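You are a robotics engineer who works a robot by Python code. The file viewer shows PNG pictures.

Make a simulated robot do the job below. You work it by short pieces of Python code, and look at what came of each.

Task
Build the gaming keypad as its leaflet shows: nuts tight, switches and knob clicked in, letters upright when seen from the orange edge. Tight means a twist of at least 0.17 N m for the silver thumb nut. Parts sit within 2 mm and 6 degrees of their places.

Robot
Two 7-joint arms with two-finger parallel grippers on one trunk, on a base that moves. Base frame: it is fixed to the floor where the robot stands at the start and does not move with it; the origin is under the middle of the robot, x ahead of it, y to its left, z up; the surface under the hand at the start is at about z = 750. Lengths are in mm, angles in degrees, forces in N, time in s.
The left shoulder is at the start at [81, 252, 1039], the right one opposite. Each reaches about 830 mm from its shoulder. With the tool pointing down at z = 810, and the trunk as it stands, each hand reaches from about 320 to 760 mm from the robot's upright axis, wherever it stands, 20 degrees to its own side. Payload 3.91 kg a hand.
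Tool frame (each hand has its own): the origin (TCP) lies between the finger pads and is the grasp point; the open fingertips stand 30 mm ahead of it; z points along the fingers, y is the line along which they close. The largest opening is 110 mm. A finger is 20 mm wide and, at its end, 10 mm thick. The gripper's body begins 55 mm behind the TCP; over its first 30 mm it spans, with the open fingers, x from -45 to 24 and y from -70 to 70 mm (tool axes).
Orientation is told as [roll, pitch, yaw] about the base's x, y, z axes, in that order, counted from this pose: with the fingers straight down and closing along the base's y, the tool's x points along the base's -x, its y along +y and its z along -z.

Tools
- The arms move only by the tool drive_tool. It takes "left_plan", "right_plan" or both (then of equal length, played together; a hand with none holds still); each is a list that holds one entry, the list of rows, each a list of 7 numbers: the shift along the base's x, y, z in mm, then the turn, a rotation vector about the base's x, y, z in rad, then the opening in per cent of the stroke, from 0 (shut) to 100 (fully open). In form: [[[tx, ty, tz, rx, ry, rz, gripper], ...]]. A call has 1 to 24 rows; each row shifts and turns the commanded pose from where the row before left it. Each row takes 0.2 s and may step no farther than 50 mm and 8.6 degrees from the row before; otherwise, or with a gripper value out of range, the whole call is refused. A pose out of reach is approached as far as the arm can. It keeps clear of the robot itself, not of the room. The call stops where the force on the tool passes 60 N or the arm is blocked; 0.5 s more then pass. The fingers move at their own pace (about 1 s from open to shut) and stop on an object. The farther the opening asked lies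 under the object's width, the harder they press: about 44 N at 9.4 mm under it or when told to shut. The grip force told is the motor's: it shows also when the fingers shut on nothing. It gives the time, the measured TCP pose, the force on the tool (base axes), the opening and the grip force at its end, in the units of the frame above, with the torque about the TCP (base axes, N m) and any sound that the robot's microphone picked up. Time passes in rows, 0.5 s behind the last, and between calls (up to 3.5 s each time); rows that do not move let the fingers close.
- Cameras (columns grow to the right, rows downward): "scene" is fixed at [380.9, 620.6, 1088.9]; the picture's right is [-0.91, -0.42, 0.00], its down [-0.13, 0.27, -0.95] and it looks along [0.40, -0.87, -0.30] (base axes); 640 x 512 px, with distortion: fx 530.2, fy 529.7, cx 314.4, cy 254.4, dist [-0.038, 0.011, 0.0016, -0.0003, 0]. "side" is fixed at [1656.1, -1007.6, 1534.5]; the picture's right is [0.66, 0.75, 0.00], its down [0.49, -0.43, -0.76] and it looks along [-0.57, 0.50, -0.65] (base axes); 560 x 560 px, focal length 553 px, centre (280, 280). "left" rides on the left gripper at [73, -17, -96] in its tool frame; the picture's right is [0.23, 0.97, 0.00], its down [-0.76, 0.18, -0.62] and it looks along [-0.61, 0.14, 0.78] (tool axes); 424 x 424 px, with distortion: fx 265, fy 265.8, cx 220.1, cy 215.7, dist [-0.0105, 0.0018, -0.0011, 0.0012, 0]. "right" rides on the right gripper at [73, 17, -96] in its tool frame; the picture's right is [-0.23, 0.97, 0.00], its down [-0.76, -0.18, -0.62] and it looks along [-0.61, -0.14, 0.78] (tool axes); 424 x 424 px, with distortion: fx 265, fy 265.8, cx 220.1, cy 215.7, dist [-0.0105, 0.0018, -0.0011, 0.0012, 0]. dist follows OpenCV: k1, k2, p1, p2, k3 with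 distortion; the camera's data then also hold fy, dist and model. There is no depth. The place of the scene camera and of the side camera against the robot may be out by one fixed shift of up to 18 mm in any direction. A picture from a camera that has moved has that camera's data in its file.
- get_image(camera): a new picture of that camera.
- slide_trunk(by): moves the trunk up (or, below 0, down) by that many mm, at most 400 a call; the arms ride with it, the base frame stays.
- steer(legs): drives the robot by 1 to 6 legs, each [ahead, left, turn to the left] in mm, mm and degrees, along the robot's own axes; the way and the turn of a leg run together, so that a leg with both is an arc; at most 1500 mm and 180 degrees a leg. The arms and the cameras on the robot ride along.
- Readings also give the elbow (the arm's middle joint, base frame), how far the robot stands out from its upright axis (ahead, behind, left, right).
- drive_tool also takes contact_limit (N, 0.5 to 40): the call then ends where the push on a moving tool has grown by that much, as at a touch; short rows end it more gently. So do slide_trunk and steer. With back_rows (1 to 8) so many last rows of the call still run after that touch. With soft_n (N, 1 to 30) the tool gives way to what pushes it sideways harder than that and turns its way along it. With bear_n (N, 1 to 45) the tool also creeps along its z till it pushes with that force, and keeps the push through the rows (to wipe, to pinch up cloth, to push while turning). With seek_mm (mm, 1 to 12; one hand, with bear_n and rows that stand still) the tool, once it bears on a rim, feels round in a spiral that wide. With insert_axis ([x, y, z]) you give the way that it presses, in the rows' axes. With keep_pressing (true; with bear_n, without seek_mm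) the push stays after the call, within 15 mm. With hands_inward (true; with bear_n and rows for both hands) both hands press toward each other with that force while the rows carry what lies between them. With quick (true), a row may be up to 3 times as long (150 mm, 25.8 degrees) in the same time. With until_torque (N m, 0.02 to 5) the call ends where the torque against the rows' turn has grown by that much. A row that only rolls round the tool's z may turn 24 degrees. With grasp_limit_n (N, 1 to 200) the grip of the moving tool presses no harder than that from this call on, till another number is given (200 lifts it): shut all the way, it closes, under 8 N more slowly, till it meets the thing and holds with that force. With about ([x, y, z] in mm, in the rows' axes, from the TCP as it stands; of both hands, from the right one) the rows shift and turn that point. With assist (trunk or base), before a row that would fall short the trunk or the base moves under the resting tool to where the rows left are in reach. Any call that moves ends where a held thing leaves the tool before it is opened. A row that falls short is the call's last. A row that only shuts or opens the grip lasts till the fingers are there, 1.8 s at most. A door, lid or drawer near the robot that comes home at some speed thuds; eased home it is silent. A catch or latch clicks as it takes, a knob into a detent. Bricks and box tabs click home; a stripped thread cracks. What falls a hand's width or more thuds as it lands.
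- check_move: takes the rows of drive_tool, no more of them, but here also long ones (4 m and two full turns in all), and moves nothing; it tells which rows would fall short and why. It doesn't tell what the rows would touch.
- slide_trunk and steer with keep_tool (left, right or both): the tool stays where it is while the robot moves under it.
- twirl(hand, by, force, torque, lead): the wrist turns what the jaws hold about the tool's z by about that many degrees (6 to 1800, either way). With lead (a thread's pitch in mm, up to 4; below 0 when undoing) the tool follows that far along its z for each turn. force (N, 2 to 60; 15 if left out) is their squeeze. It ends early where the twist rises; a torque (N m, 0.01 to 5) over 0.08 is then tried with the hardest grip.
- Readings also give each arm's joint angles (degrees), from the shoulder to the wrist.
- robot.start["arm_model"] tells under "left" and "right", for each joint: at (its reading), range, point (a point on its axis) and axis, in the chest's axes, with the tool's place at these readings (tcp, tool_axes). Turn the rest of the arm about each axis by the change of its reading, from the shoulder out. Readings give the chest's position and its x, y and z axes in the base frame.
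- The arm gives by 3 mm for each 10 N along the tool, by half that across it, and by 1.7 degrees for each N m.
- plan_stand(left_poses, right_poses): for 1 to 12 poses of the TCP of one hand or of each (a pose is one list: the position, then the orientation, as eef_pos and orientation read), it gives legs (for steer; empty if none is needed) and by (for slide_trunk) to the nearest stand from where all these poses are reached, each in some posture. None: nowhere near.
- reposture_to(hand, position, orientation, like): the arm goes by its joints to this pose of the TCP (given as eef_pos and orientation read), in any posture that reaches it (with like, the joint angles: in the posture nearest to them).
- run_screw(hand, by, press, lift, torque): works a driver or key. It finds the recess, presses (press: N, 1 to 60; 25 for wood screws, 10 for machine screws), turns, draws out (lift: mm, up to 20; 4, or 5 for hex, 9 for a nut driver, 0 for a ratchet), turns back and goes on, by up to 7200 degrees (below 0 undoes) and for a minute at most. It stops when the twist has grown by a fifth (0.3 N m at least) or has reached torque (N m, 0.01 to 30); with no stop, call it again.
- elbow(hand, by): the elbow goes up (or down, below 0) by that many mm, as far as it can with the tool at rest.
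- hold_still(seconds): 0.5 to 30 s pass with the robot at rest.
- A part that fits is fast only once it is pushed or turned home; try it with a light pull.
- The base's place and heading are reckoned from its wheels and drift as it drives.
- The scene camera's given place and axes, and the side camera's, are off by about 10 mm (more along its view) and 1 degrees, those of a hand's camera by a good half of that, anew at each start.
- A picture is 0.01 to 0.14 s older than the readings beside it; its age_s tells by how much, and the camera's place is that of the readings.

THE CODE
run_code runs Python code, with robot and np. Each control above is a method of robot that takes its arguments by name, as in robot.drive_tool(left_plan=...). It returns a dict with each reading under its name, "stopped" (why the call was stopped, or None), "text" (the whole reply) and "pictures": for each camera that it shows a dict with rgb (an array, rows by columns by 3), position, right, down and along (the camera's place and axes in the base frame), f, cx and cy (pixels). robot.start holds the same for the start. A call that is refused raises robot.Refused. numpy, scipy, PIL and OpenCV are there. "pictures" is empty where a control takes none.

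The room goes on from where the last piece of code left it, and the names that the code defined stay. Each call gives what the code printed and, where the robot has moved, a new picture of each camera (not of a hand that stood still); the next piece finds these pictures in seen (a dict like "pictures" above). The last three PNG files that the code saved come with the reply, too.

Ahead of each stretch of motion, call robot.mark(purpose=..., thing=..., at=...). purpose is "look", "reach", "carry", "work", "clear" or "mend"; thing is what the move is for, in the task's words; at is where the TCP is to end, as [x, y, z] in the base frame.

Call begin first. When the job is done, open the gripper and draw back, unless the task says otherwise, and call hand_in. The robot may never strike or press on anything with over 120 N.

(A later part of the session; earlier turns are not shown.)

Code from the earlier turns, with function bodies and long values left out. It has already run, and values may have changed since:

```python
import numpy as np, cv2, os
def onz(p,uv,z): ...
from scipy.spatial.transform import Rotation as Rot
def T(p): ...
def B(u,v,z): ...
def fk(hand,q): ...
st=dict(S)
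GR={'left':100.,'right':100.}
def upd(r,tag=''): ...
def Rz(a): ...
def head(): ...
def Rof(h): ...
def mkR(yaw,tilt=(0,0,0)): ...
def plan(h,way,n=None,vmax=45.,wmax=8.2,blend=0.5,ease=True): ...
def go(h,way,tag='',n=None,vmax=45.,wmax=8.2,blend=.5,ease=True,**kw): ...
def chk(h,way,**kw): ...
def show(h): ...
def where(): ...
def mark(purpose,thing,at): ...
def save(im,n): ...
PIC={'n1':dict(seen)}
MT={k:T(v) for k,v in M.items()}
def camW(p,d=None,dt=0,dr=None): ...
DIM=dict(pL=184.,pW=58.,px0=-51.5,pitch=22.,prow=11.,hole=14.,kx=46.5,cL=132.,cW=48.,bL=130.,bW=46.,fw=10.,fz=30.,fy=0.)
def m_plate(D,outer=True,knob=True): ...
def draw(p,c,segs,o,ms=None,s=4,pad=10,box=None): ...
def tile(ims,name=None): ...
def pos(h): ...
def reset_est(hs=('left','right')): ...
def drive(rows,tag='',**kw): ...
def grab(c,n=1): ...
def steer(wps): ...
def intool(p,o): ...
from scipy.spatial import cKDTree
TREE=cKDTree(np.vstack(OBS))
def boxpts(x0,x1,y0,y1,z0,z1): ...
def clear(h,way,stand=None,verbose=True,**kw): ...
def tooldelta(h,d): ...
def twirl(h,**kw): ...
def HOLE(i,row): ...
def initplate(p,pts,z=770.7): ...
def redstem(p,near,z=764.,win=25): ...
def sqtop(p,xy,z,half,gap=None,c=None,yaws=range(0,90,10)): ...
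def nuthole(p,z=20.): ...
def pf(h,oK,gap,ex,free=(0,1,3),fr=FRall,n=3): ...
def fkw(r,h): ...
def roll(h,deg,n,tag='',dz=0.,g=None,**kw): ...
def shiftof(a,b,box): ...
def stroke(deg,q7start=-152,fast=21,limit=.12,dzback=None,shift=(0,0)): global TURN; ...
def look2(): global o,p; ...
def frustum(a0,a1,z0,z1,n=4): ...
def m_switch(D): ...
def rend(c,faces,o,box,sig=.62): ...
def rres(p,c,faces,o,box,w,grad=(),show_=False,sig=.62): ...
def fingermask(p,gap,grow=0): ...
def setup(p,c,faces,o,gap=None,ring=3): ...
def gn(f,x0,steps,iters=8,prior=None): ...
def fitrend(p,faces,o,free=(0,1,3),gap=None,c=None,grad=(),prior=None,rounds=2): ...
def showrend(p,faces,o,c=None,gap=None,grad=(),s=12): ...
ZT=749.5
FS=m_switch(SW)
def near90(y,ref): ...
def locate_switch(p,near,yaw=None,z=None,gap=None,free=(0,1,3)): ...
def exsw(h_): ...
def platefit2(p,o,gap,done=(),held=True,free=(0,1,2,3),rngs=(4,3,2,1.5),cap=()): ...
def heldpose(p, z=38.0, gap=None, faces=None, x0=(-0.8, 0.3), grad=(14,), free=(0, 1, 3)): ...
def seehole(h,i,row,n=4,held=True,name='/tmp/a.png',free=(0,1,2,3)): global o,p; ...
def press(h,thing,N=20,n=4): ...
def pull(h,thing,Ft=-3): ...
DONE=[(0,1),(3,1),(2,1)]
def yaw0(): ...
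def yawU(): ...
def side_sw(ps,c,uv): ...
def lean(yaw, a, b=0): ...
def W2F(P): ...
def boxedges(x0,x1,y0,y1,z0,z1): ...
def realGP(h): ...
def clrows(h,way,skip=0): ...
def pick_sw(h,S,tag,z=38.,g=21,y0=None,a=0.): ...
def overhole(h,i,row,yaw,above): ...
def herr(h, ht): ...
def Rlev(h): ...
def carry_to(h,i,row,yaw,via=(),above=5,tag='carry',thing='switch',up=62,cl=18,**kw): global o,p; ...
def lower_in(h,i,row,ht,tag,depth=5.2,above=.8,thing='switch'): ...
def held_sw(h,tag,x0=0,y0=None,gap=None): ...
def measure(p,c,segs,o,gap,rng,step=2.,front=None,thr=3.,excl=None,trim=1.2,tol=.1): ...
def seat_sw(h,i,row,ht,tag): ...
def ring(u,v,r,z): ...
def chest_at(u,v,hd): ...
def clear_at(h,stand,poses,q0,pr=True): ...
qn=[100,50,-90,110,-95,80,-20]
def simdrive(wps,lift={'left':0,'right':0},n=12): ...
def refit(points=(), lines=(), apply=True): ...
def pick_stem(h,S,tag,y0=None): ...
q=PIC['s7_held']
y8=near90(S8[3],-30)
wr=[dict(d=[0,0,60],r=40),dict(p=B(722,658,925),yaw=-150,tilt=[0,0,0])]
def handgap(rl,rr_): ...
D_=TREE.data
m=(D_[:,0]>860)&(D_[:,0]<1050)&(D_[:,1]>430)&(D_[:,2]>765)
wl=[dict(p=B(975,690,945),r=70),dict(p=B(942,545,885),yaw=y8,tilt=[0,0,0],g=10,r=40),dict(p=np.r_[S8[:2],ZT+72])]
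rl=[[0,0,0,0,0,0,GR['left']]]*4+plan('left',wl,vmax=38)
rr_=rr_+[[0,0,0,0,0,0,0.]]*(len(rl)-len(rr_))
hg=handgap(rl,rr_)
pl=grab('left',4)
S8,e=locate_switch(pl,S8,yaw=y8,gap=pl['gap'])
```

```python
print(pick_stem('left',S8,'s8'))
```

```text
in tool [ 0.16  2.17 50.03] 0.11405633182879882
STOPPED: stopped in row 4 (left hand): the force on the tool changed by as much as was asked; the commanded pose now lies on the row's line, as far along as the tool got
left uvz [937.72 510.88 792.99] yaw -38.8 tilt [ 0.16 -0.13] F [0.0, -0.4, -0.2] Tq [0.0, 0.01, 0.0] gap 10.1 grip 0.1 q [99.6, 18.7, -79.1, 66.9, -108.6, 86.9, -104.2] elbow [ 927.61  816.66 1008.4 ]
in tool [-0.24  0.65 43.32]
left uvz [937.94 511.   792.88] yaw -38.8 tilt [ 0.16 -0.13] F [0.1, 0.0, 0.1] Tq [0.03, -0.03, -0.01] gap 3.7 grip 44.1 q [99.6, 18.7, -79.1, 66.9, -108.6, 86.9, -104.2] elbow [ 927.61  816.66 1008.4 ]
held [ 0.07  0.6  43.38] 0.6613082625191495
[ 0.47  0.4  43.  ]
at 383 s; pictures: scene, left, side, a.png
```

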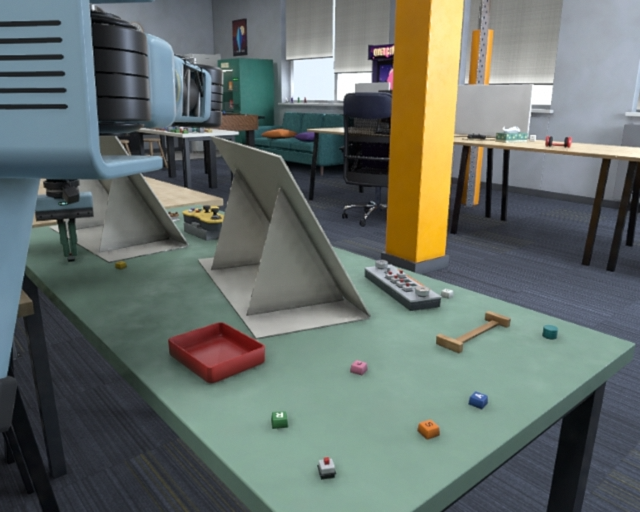

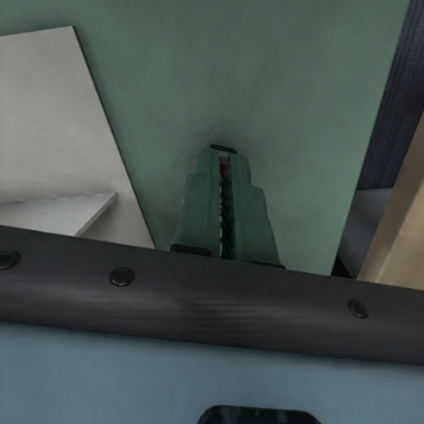

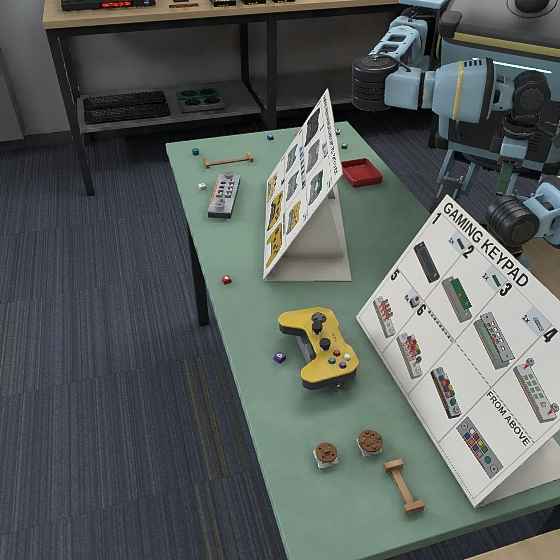

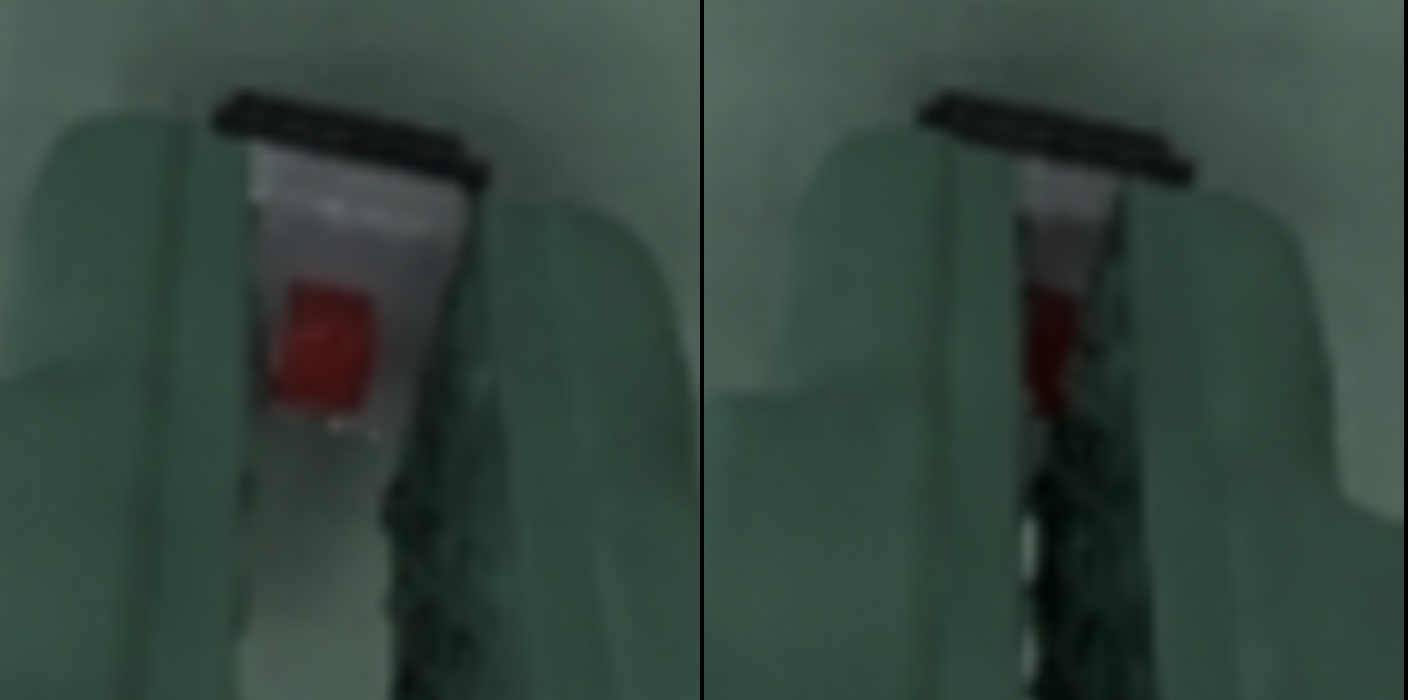

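```python
mark('carry','switch',pos('left')+[0,0,70])
r=upd(robot.slide_trunk(by=70),'trunk');reset_est();print(r['stopped']);show('left');show('right');where()
def shoulder(h,stand):
    CHc,CPc=chest_at(*stand);return T(CHc@fk(h,np.array(qn,float))[2][1]+CPc)
for stand in((-245,110,0),(-245,110,-8),(-245,130,-8),(-240,120,-12)):
    s=(stand[0],stand[1],stand[2]+yawU());Sl,Sr=shoulder('left',s),shoulder('right',s);print(stand,Sl.round(),Sr.round())
    out=[]
    for nm,uv,z in(('s1',(79,532),825),('orange',(59,405),825),('blue',(58,315),825),('F0',(310,107),810),('F3',(371,84),815),('B3',(379,105),815)):
        out.append((nm,round(np.linalg.norm(np.r_[uv,z+175]-Sl))))
    for nm,uv,z in(('rF0',(310,107),810),('rF2',(351,92),810)): out.append((nm,round(np.linalg.norm(np.r_[uv,z+175]-Sr))))
    print(out)
J=fk('left',np.array(qn,float));print([np.linalg.norm(J[2][a]-J[2][b]).round() for a,b in((1,3),(3,5))],np.linalg.norm(J[2][5]-J[0]))
```

```text
None
left uvz [938.05 508.97 860.3 ] yaw -38.7 tilt [-0.05 -0.22] F [0.1, -0.2, 0.8] Tq [0.01, 0.04, 0.02] gap 3.7 grip 43.9 q [95.7, 15.8, -85.6, 59.1, -103.3, 82.2, -107.6] elbow [ 905.2   815.16 1098.2 ]
right uvz [719.09 656.63 994.  ] yaw -150.4 tilt [-0.09 -0.05] F [0.3, -0.3, -0.8] Tq [-0.01, -0.03, 0.0] gap 3.8 grip 44.2 q [107.2, 2.3, -86.6, 104.4, -93.3, 94.2, 4.8] elbow [ 522.21  422.09 1160.9 ]
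robot uv [424.56 859.9 ] heading -67.7 chest [992.0, 395.7, 1193.6] out [659.0, 280.0, 385.0, 312.0]
(-245, 110, 0) [-195.  362. 1186.] [-193. -142. 1186.]
[('s1', 372), ('orange', 318), ('blue', 318), ('F0', 601), ('F3', 661), ('B3', 659), ('rF0', 597), ('rF2', 626)]
(-245, 110, -8) [-161.  353. 1186.] [-229. -147. 1186.]
[('s1', 352), ('orange', 293), ('blue', 290), ('F0', 568), ('F3', 627), ('B3', 625), ('rF0', 629), ('rF2', 659)]
(-245, 130, -8) [-161.  373. 1186.] [-229. -127. 1186.]
[('s1', 343), ('orange', 290), ('blue', 293), ('F0', 577), ('F3', 636), ('B3', 633), ('rF0', 621), ('rF2', 652)]
(-240, 120, -12) [-139.  356. 1186.] [-242. -137. 1186.]
[('s1', 336), ('orange', 276), ('blue', 274), ('F0', 551), ('F3', 610), ('B3', 608), ('rF0', 636), ('rF2', 667)]
[np.float64(334.0), np.float64(309.0)] 190.01288881893026
at 385 s; pictures: scene, right, left, side
```

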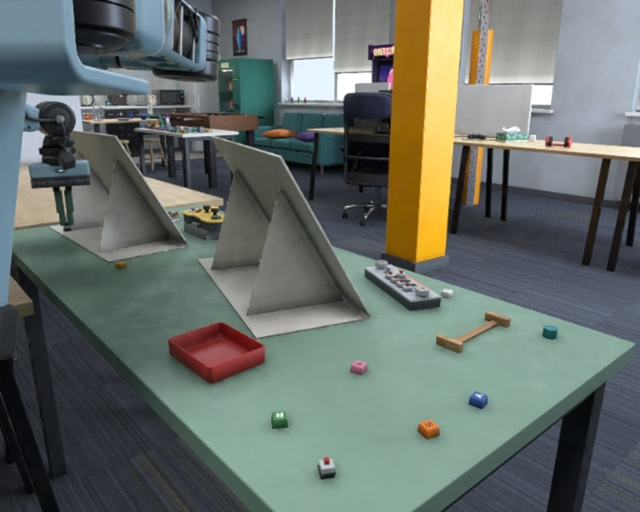

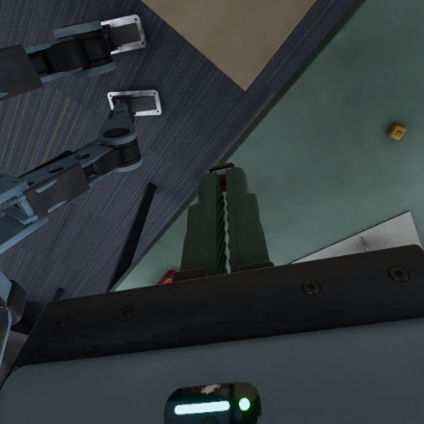

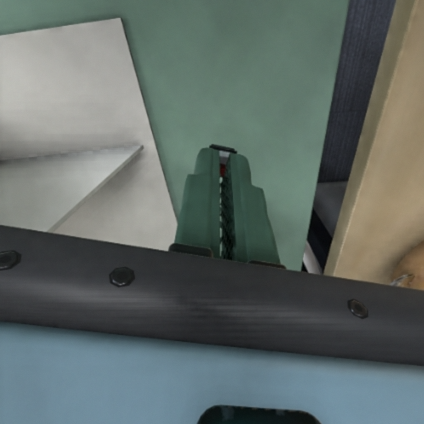

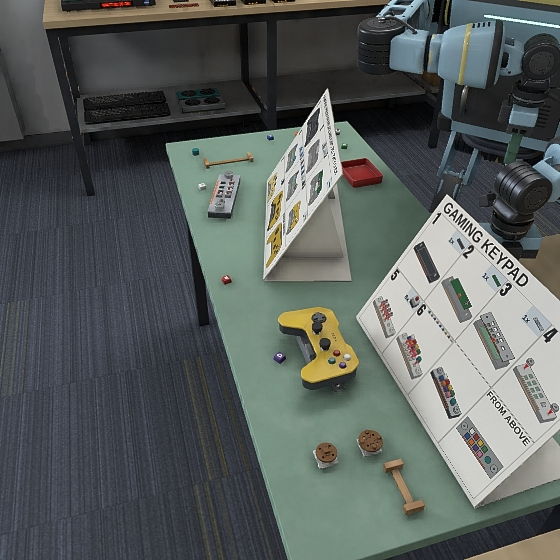

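```python
def RBf(a,l,z):
    x,y,hd=st['robot x, y, heading'];return np.r_[np.array([x,y])+Rz(hd)[:2,:2]@[a,l],z]
PY=-45.74+24.55   # plate yaw in the table frame
KP=np.array([359.9,101.1,771.3])
def holeT(i,row): return KP+Rz(PY)@HOLE(i,row)
for stand in((-235,105,-7),(-235,120,-7),(-228,100,-6)):
    s=(stand[0],stand[1],stand[2]+yawU())
    for h,P,yw in(('right',holeT(0,-1)+[0,0,37],PY),('right',holeT(1,-1)+[0,0,37],PY),('left',holeT(2,-1)+[0,0,37],PY+180),('left',holeT(3,-1)+[0,0,42],PY+90),('left',(59,405,822),60),('left',(58,315,822),60)):
        print(np.round(P),end=' ');clear_at(h,s,[(B(*P),mkR(yw+yawU()))],qn)
wl=[dict(p=B(938,560,930),r=50),dict(p=RBf(390,290,955),yaw=head()+120,tilt=[0,0,0])]
GP=realGP('left');clear('left',wl);print(chk('left',wl),T(wl[-1]['p']))
```

```text
[311. 108. 808.] right (-235, 105, np.float64(-28.448876352660935)) {'upper': 455, 'elbow': 446, 'fore': 209, 'wrist': 144, 'body': 106} err 0.0 q [94, -10, -98, 44, -99, 75, -109] elbow [ 100. -100. 1085.]
[331. 100. 808.] right (-235, 105, np.float64(-28.448876352660935)) {'upper': 441, 'elbow': 432, 'fore': 208, 'wrist': 145, 'body': 108} err 0.0 q [93, -14, -96, 34, -98, 74, -116] elbow [  96.  -80. 1085.]
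[352.  92. 808.] left (-235, 105, np.float64(-28.448876352660935)) {'upper': 159, 'elbow': 150, 'fore': 126, 'wrist': 147, 'body': 109} err 0.0 q [93, 7, -92, 54, -103, 76, 34] elbow [ 160.  320. 1079.]
[372.  84. 813.] left (-235, 105, np.float64(-28.448876352660935)) {'upper': 173, 'elbow': 164, 'fore': 140, 'wrist': 151, 'body': 127} err 0.0 q [95, 2, -94, 43, -98, 75, -61] elbow [ 159.  290. 1088.]
[ 59 405 822] left (-235, 105, np.float64(-28.448876352660935)) {'upper': 440, 'elbow': 445, 'fore': 257, 'wrist': 238, 'body': 222} err 0.0 q [86, 81, -106, 139, -125, 68, -47] elbow [ -47.  663. 1144.]
[ 58 315 822] left (-235, 105, np.float64(-28.448876352660935)) {'upper': 346, 'elbow': 337, 'fore': 237, 'wrist': 228, 'body': 203} err 0.0 q [87, 62, -106, 140, -127, 76, -29] elbow [  38.  609. 1104.]
[311. 108. 808.] right (-235, 120, np.float64(-28.448876352660935)) {'upper': 456, 'elbow': 447, 'fore': 209, 'wrist': 144, 'body': 106} err 0.0 q [94, -7, -98, 48, -99, 74, -108] elbow [ 102. -102. 1085.]
[331. 100. 808.] right (-235, 120, np.float64(-28.448876352660935)) {'upper': 443, 'elbow': 434, 'fore': 209, 'wrist': 145, 'body': 108} err 0.0 q [94, -10, -97, 39, -98, 74, -114] elbow [ 100.  -85. 1085.]
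[352.  92. 808.] left (-235, 120, np.float64(-28.448876352660935)) {'upper': 161, 'elbow': 152, 'fore': 127, 'wrist': 147, 'body': 109} err 0.0 q [93, 4, -92, 50, -103, 76, 34] elbow [ 158.  319. 1079.]
[372.  84. 813.] left (-235, 120, np.float64(-28.448876352660935)) {'upper': 179, 'elbow': 170, 'fore': 143, 'wrist': 151, 'body': 127} err 0.0 q [95, -2, -94, 38, -98, 75, -63] elbow [ 155.  286. 1088.]
[ 59 405 822] left (-235, 120, np.float64(-28.448876352660935)) {'upper': 434, 'elbow': 437, 'fore': 255, 'wrist': 238, 'body': 222} err 0.0 q [86, 78, -106, 139, -126, 69, -44] elbow [ -33.  671. 1137.]
[ 58 315 822] left (-235, 120, np.float64(-28.448876352660935)) {'upper': 336, 'elbow': 327, 'fore': 235, 'wrist': 228, 'body': 203} err 0.0 q [87, 59, -106, 139, -127, 77, -27] elbow [  52.  611. 1098.]
[311. 108. 808.] right (-228, 100, np.float64(-27.448876352660935)) {'upper': 459, 'elbow': 450, 'fore': 210, 'wrist': 144, 'body': 106} err 0.0 q [94, -8, -98, 49, -100, 75, -105] elbow [ 112. -112. 1085.]
[331. 100. 808.] right (-228, 100, np.float64(-27.448876352660935)) {'upper': 448, 'elbow': 439, 'fore': 210, 'wrist': 145, 'body': 108} err 0.0 q [94, -11, -97, 40, -99, 74, -111] elbow [ 110.  -97. 1085.]
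[352.  92. 808.] left (-228, 100, np.float64(-27.448876352660935)) {'upper': 155, 'elbow': 146, 'fore': 124, 'wrist': 147, 'body': 109} err 0.0 q [93, 7, -92, 55, -103, 76, 35] elbow [ 163.  323. 1078.]
[372.  84. 813.] left (-228, 100, np.float64(-27.448876352660935)) {'upper': 168, 'elbow': 159, 'fore': 137, 'wrist': 151, 'body': 127} err 0.0 q [95, 2, -94, 45, -99, 75, -60] elbow [ 163.  295. 1088.]
[ 59 405 822] left (-228, 100, np.float64(-27.448876352660935)) {'upper': 440, 'elbow': 447, 'fore': 257, 'wrist': 238, 'body': 222} err 0.0 q [86, 81, -106, 139, -126, 68, -48] elbow [ -51.  661. 1144.]
[ 58 315 822] left (-228, 100, np.float64(-27.448876352660935)) {'upper': 348, 'elbow': 339, 'fore': 237, 'wrist': 228, 'body': 203} err 0.0 q [87, 62, -106, 140, -128, 76, -30] elbow [  36.  609. 1103.]
left clearance {'upper': (367, 0), 'elbow': (358, 0), 'fore': (101, 0), 'wrist': (53, 0), 'body': (49, 0), 'fing': (85, 0)} of 14 ik err 0.0 q [93.0, 65.0, -77.0, 126.0, -98.0, 92.0, 0.0] elbow [ 961. 1082. 1140.]
every row is in reach [903.73 778.71 955.  ]
at 385 s; pictures: scene, side
```

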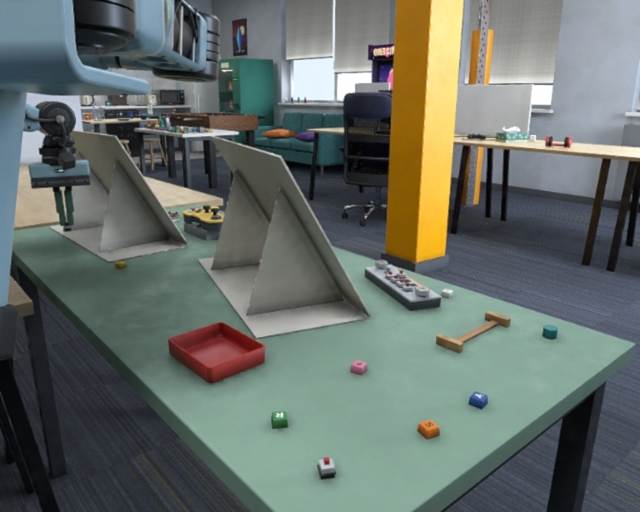

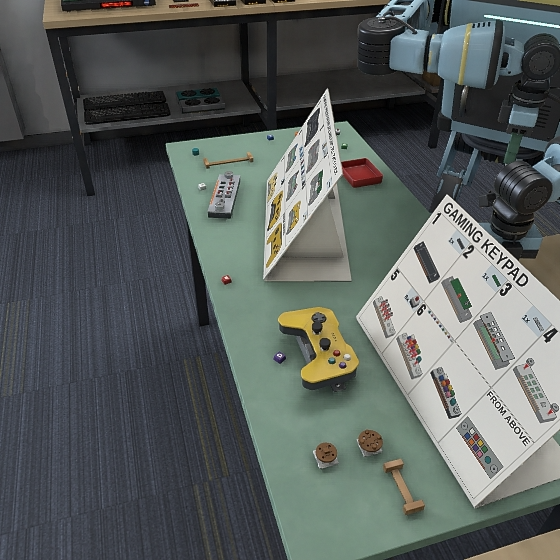

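```python
wl=[dict(p=B(942,570,930),r=50),dict(p=RBf(390,310,955),yaw=head()+120,tilt=[0,0,0])]
rl=plan('left',wl);hg=handgap(rl,[[0]*7]*len(rl));print(hg);assert min(hg)>45
mark('carry','switch',B(*(holeT(2,-1)+[0,0,37])))
go('left',wl,'s8_in');show('left')
U=yawU();WP=[(40,965,U-44),(-325,740,U-24),(-345,260,U-6)]
simdrive(WP+[(-238,115,U-5)])
r=steer(WP)
pl=grab('left',2);pr=grab('right',2);PIC['N0_l']=pl;PIC['N0_r']=pr
tile([cv2.resize(pl['rgb'],None,fx=2,fy=2),cv2.resize(pr['rgb'],None,fx=2,fy=2)],'/tmp/a.png')
```

```text
[112, 86, 71, 63, 60, 59, 60, 55, 52, 52, 56, 62, 68, 71]
left uvz [918.76 794.33 956.97] yaw 52.5 tilt [ 0.08 -0.06] F [0.2, -0.4, -1.1] Tq [0.02, -0.02, 0.0] gap 3.7 grip 44.2 q [92.9, 67.9, -76.4, 125.5, -97.6, 91.2, -3.2] elbow [ 957.72 1098.81 1145.6 ]
leg -346 -198 2 min table dist 272
leg -178 -393 20 min table dist 311
leg 105 -471 18 min table dist 345
leg 120 -134 1 min table dist 238
{'desk': 342, 'left arm': 160, 'left hand': 110, 'right arm': 114, 'right hand': 246}
None
robot uv [-352.08  255.66] heading -27.5 chest [66.9, 134.5, 1194.5] out [466.0, 280.0, 620.0, 312.0]
at 398 s; pictures: scene, right, left, side, a.png
```

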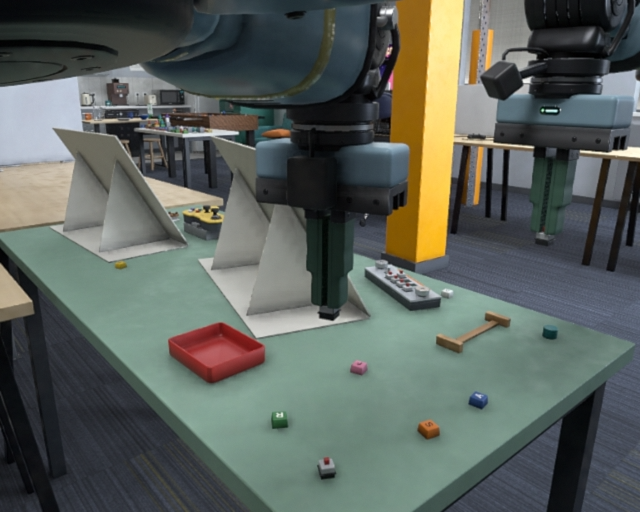

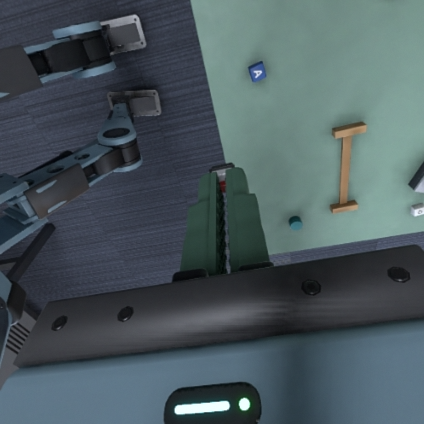

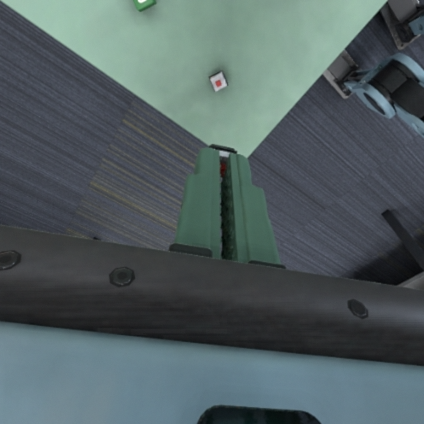

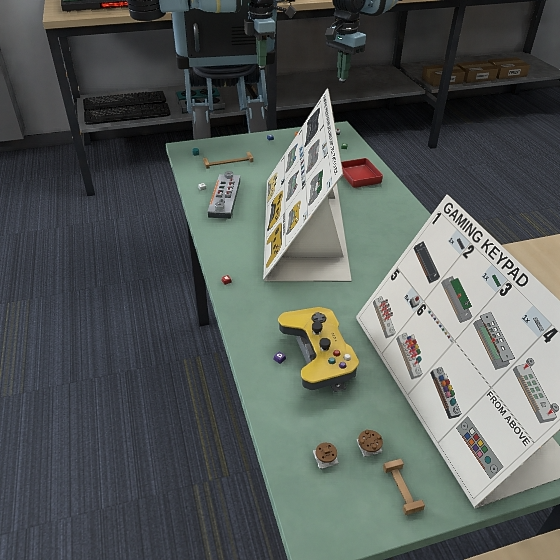

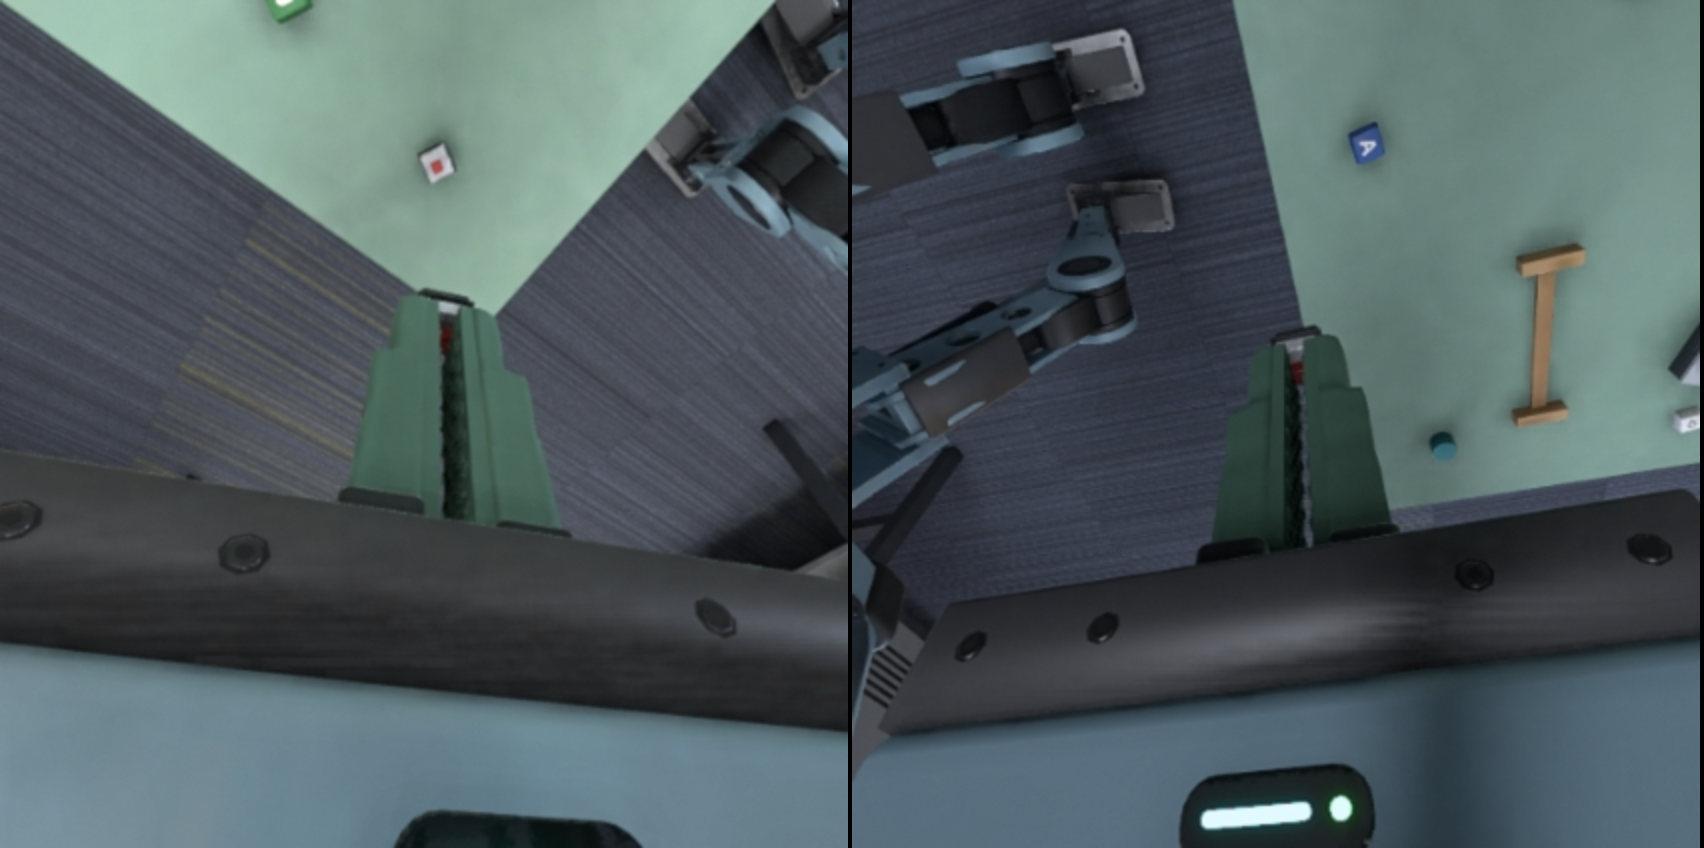

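```python
cr=camW(pr);cl_=camW(pl)
pts=[(MT['s1'],onz(cl_,(218,83),ZT+16),1),(MT['blue'],onz(cr,(257.5,73),ZT+10),1),(MT['knob'],onz(cr,(296,223.5),ZT+13),1),(MT['white'],onz(cr,(419,211),ZT+10),.5)]
print([ (T(b)[:2]-a[:2]).round(1) for a,b,w in pts])
refit(pts,[(0,0,onz(cr,(191,0),ZT),1),(0,0,onz(cl_,(388,0),ZT),1),(1,596,onz(cl_,(0,1),ZT),1)])
U=yawU();simdrive([(-238,115,U-5)])
mark('carry','switch',B(*(holeT(0,-1)+[0,0,37])))
r=steer([(-238,115,U-5)])
pl=grab('left',3);pr=grab('right',3);PIC['N1_l']=pl;PIC['N1_r']=pr
show('left');show('right')
tile([cv2.resize(pl['rgb'],None,fx=2,fy=2),cv2.resize(pr['rgb'],None,fx=2,fy=2)],'/tmp/a.png')
```

```text
[array([-4.5, -7.9]), array([ -7.4, -11. ]), array([-8.4, -8.8]), array([-10.1, -11.4])]
frame [ 258.9 -224.2] -21.78 res [ 1.4  0.9 -0.3 -2.4  0.   0.1 -0.8 -0.7 -0.7 -0.   1.8]
robot uv [-344.7   262.02] heading -27.5 chest [66.9, 134.5, 1194.5] out [466.0, 280.0, 620.0, 312.0]
leg 120 -136 1 min table dist 238
{'desk': 1104, 'left arm': 159, 'left hand': 106, 'right arm': 303, 'right hand': 246}
stopped in leg 1: the robot was blocked (the scanner: something stands in the base's way); the commanded pose is now the measured one
robot uv [-254.63  141.43] heading -26.6 chest [101.8, -12.2, 1193.8] out [466.0, 280.0, 619.0, 312.0]
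left uvz [159.91 415.35 956.93] yaw 93.2 tilt [ 0.01 -0.1 ] F [0.1, -1.1, -0.4] Tq [0.01, -0.01, 0.0] gap 3.7 grip 44.3 q [92.9, 67.9, -76.5, 125.6, -97.7, 91.1, -3.3] elbow [ -11.57  670.24 1145.2 ]
right uvz [ 98.73 181.73 995.65] yaw -109.7 tilt [-0.03 -0.09] F [0.5, 0.1, -0.2] Tq [0.0, -0.02, -0.01] gap 3.8 grip 44.1 q [107.2, 2.2, -86.6, 104.3, -93.3, 94.1, 4.8] elbow [ 104.02 -123.41 1164.6 ]
at 404 s; pictures: scene, right, left, side, a.png
```

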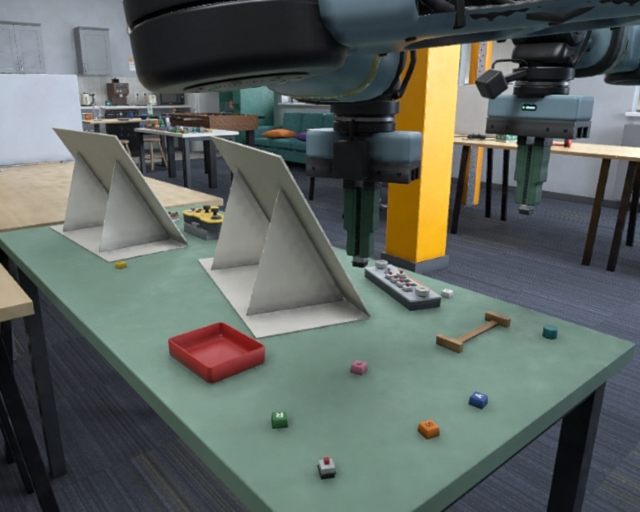

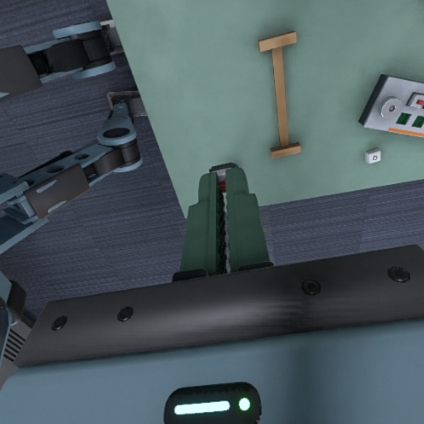

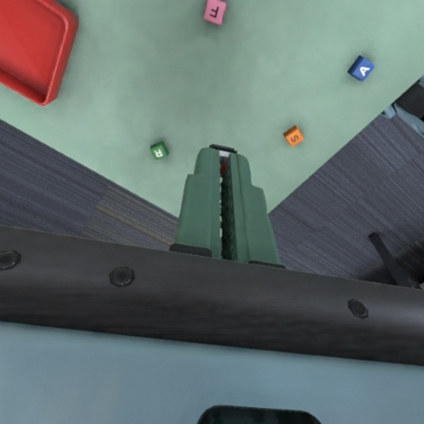

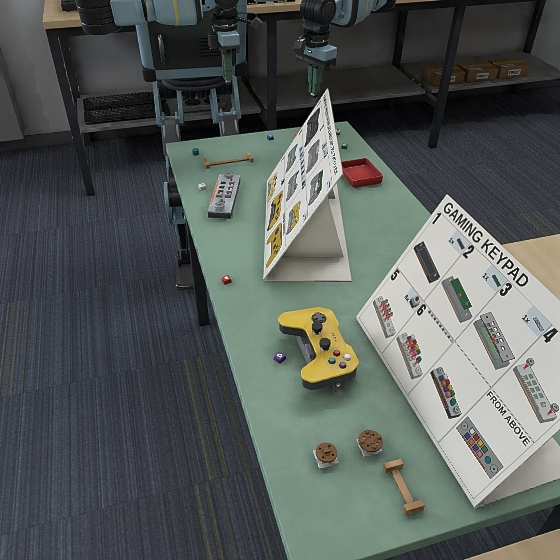

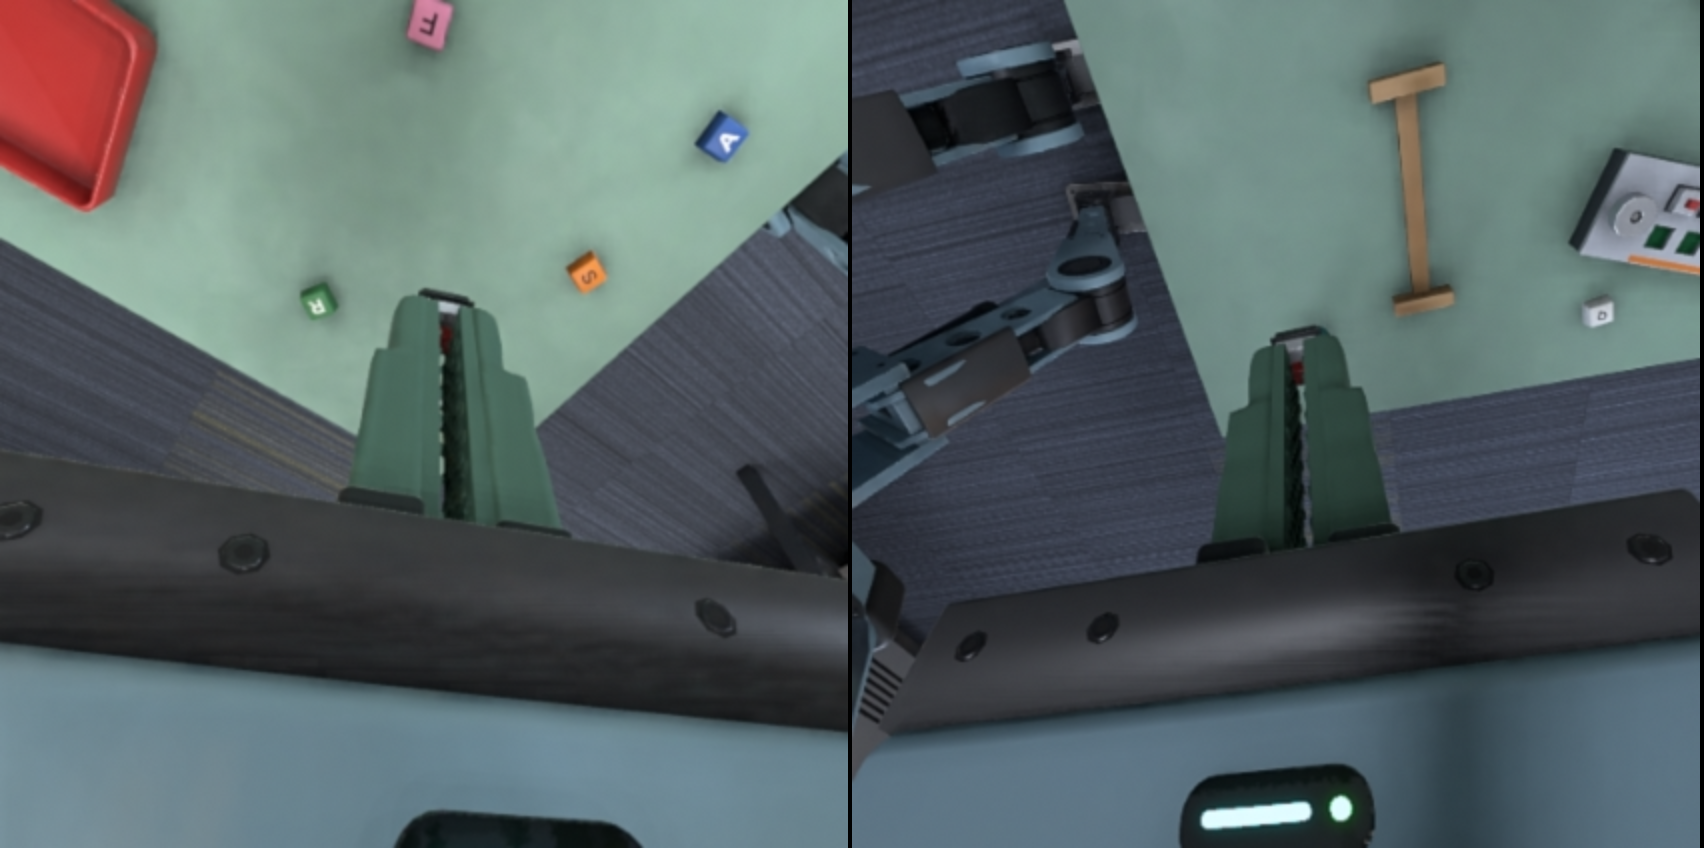

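```python
cr=camW(pr);cl_=camW(pl)
pts=[(MT['green'],onz(cl_,(158.7,152.5),ZT+10),1),(MT['blue'],onz(cl_,(364,70),ZT+10),1),(MT['orange'],onz(cl_,(294.3,138),ZT+10),1),(MT['pink'],onz(cl_,(214.5,11.5),ZT+10),1),(MT['white'],onz(cr,(374.5,157.5),ZT+10),1)]
print([ (T(b)[:2]-a[:2]).round(1) for a,b,w in pts])
refit(pts,[(0,0,onz(cr,(106,0),ZT),1),(1,0,onz(cr,(424,181),ZT),.5)])
U=yawU();oP=np.r_[B(*KP),PY+U]
o,ms,e=platefit2(pr,oP.copy(),pr['gap'],done=DONE,rngs=(7,5,3,2),free=(0,1,3));print(T(o[:3]),o[3]-U,e,len(ms[0]))
save(draw(pr,cr,m_plate(DIM),o,ms,s=8,box=(340,60,424,170)),'/tmp/a.png')
x,y,hd=st['robot x, y, heading'];s=(*T([x,y,0])[:2],hd)
for h,P,yw in(('right',holeT(0,-1)+[0,0,37],PY),('right',holeT(1,-1)+[0,0,37],PY),('right',holeT(2,-1)+[0,0,37],PY),('left',holeT(2,-1)+[0,0,37],PY+180),('left',holeT(3,-1)+[0,0,42],PY+90),('left',(59,405,822),60),('left',(58,315,822),60)):
        print(np.round(P),end=' ');clear_at(h,s,[(B(*P),mkR(yw+U))],qn)
```

```text
[array([-0.3, -0.4]), array([-0.6, -1.9]), array([-0.4, -1. ]), array([ 0.5, -0.4]), array([ 1.1, -3.6])]
frame [ 257.7 -225.3] -21.86 res [-0.4  1.3 -0.4 -0.3 -0.2  0.6  0.7  1.3  1.7 -1.7 -1.4 -2.5]
robot uv [-254.14  142.58] heading -26.6 chest [101.8, -12.2, 1193.8] out [466.0, 280.0, 619.0, 312.0]
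[363.12 106.26 771.3 ] -20.861181118734876 0.05527197066443085 48
[311. 108. 808.] right (np.float64(-254.144527602083), np.float64(142.58322674785438), -26.6) {'upper': 452, 'elbow': 443, 'fore': 208, 'wrist': 144, 'body': 106} err 0.0 q [94, -3, -97, 47, -99, 74, -111] elbow [  91.  -90. 1086.]
[331. 100. 808.] right (np.float64(-254.144527602083), np.float64(142.58322674785438), -26.6) {'upper': 438, 'elbow': 429, 'fore': 207, 'wrist': 145, 'body': 108} err 0.0 q [94, -7, -96, 37, -98, 74, -118] elbow [  89.  -70. 1086.]
[352.  92. 808.] right (np.float64(-254.144527602083), np.float64(142.58322674785438), -26.6) {'upper': 409, 'elbow': 400, 'fore': 203, 'wrist': 147, 'body': 109} err 0.1 q [93, -15, -93, 16, -97, 74, -131] elbow [  79.  -21. 1088.]
[352.  92. 808.] left (np.float64(-254.144527602083), np.float64(142.58322674785438), -26.6) {'upper': 231, 'elbow': 222, 'fore': 164, 'wrist': 147, 'body': 109} err 0.0 q [93, -14, -92, 19, -98, 74, 18] elbow [ 106.  256. 1086.]
[372.  84. 813.] left (np.float64(-254.144527602083), np.float64(142.58322674785438), -26.6) {'upper': 249, 'elbow': 240, 'fore': 173, 'wrist': 151, 'body': 127} err 13.1 q [93, -18, -88, 11, -101, 72, -77] elbow [  97.  235. 1093.]
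[ 59 405 822] left (np.float64(-254.144527602083), np.float64(142.58322674785438), -26.6) {'upper': 440, 'elbow': 435, 'fore': 255, 'wrist': 238, 'body': 222} err 0.0 q [89, 69, -105, 135, -123, 72, -43] elbow [ -29.  679. 1124.]
[ 58 315 822] left (np.float64(-254.144527602083), np.float64(142.58322674785438), -26.6) {'upper': 339, 'elbow': 330, 'fore': 236, 'wrist': 228, 'body': 203} err 0.0 q [89, 51, -105, 134, -123, 78, -27] elbow [  47.  612. 1093.]
at 404 s; pictures: a.png
```

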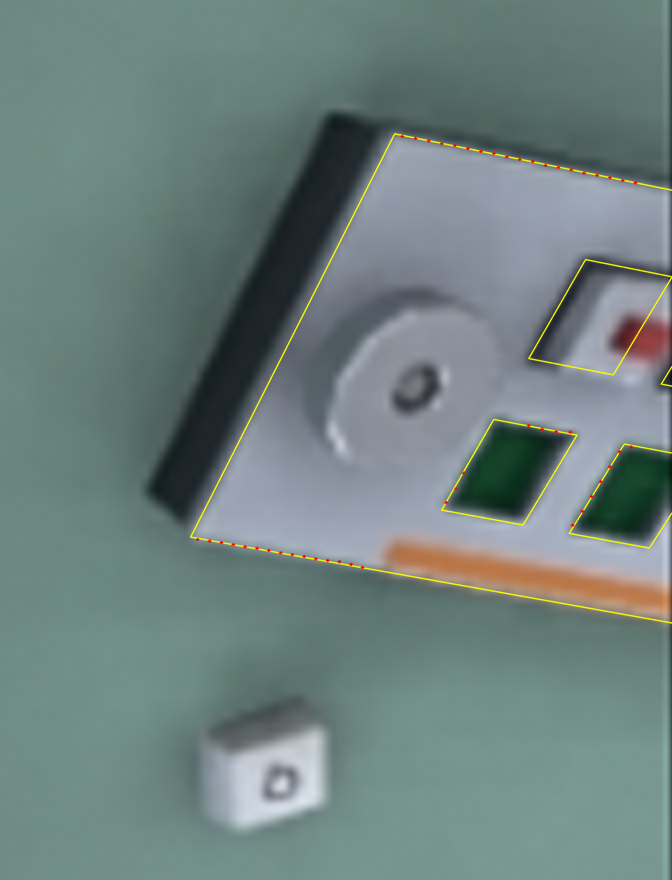

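```python
oP=o.copy();GP=realGP('right')
ht=carry_to('right',1,-1,oP[3],up=0,via=[dict(p=B(300,110,890),yaw=oP[3]-8,r=60)],above=9,tag='s7_over')
```

```text
right clearance {'upper': (438, 10), 'elbow': (429, 10), 'fore': (210, 10), 'wrist': (148, 10), 'body': (110, 10), 'fing': (116, 10)} of 11 ik err 0.0 q [95.0, -7.0, -95.0, 37.0, -98.0, 76.0, -118.0] elbow [  90.  -67. 1093.]
every row is in reach
right uvz [334.76 104.98 824.38] yaw -42.9 tilt [-0.15  0.14] F [-0.4, 0.4, -0.5] Tq [-0.05, -0.01, 0.02] gap 3.8 grip 43.5 q [95.1, -8.0, -94.7, 35.8, -97.8, 75.7, -118.5] elbow [  90.58  -64.89 1094.3 ]
plate [367.48 106.87 771.88] yaw -42.73 e 0.07 108 hole in tool [-3.54  1.81 51.99] dyaw 0.17
err [-3.17  1.81  8.99]
at 407 s; pictures: scene, right, side, a.png
```

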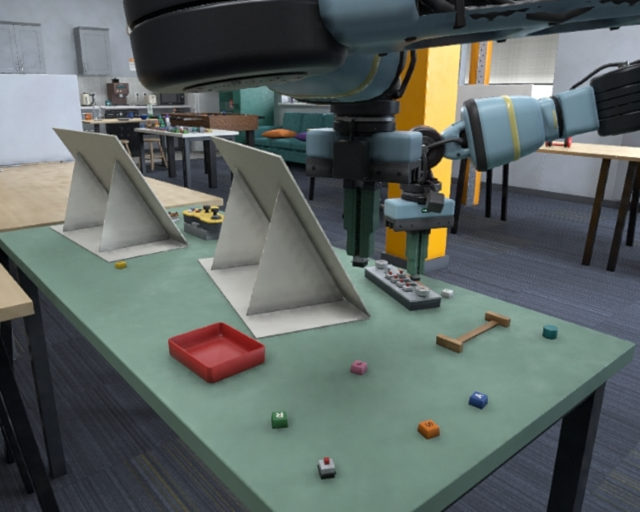

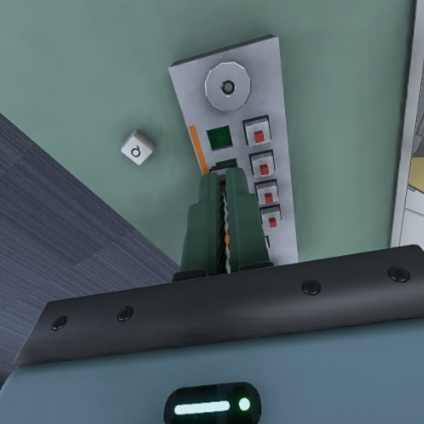

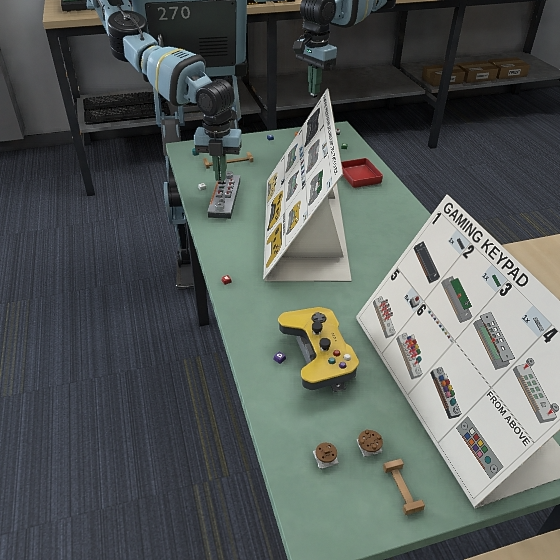

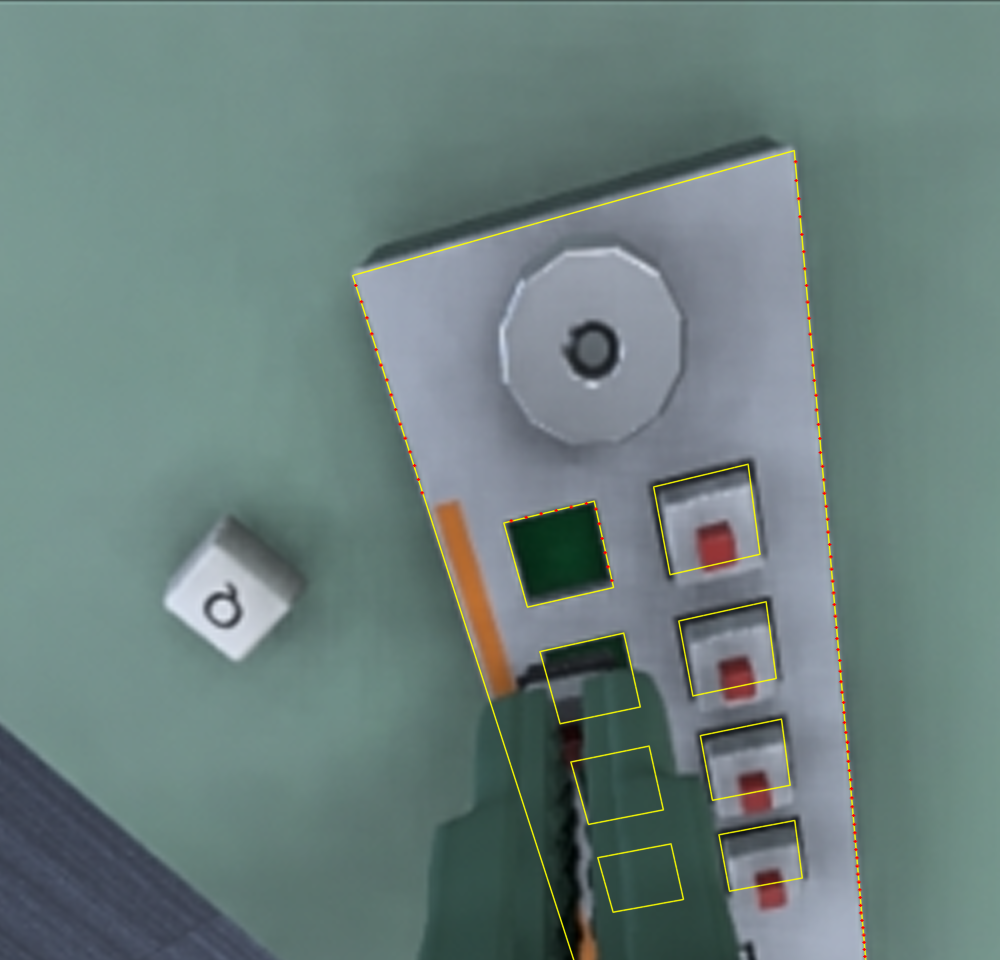

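```python
FITS=[(PIC['s7_over'],o.copy(),list(DONE))]
print(seat_sw('right',1,-1,ht,'s7'))
```

```text
plate [367.35 108.07 771.75] yaw -42.69 e 0.06 104 hole in tool [-0.16  1.17 43.64] dyaw 0.21
err [0.21 1.17 0.64]
right uvz [337.52 106.24 810.2 ] yaw -42.9 tilt [-0.14 -0.01] F [0.7, -1.6, 2.3] Tq [-0.03, -0.03, -0.01] gap 3.8 grip 44.5 q [93.6, -11.0, -94.7, 29.2, -97.7, 74.3, -121.9] elbow [  84.3   -46.83 1088.7 ]
plate [367.55 107.13 771.54] yaw -42.62 e 0.06 101 hole in tool [-0.64 -0.06 38.41] dyaw 0.28
err [-0.28 -0.06 -4.59]
>> heard: snap
right uvz [338.65 105.3  809.2 ] yaw -42.7 tilt [-0.21 -0.08] F [-0.1, -1.6, 16.7] Tq [-0.04, 0.04, -0.03] gap 3.8 grip 44.2 q [93.4, -11.6, -94.7, 27.9, -97.8, 74.0, -122.6] elbow [  82.13  -43.83 1084.5 ]
up 7.9 right uvz [338.69 105.2  809.35] yaw -42.7 tilt [-0.07 -0.07] F [3.7, -0.8, 1.0] Tq [-0.01, -0.14, 0.0] gap 3.8 grip 44.1 q [93.6, -10.6, -94.8, 29.9, -97.8, 74.1, -121.5] elbow [  84.54  -46.63 1085.8 ]
up 1.3 right uvz [336.07 105.33 808.22] yaw -42.8 tilt [-0.01  0.14] F [0.2, -0.2, -5.1] Tq [-0.01, 0.02, -0.04] gap 3.8 grip 43.9 q [93.6, -10.5, -94.8, 30.2, -97.7, 74.4, -121.4] elbow [  84.54  -46.63 1085.8 ]
plate [364.92 106.43 771.17] yaw -42.60 e 0.07 101 hole in tool [-0.26 -0.09 37.42] dyaw 0.20
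err [ 0.11 -0.09 -5.58]
True
at 412 s; pictures: scene, right, side
```

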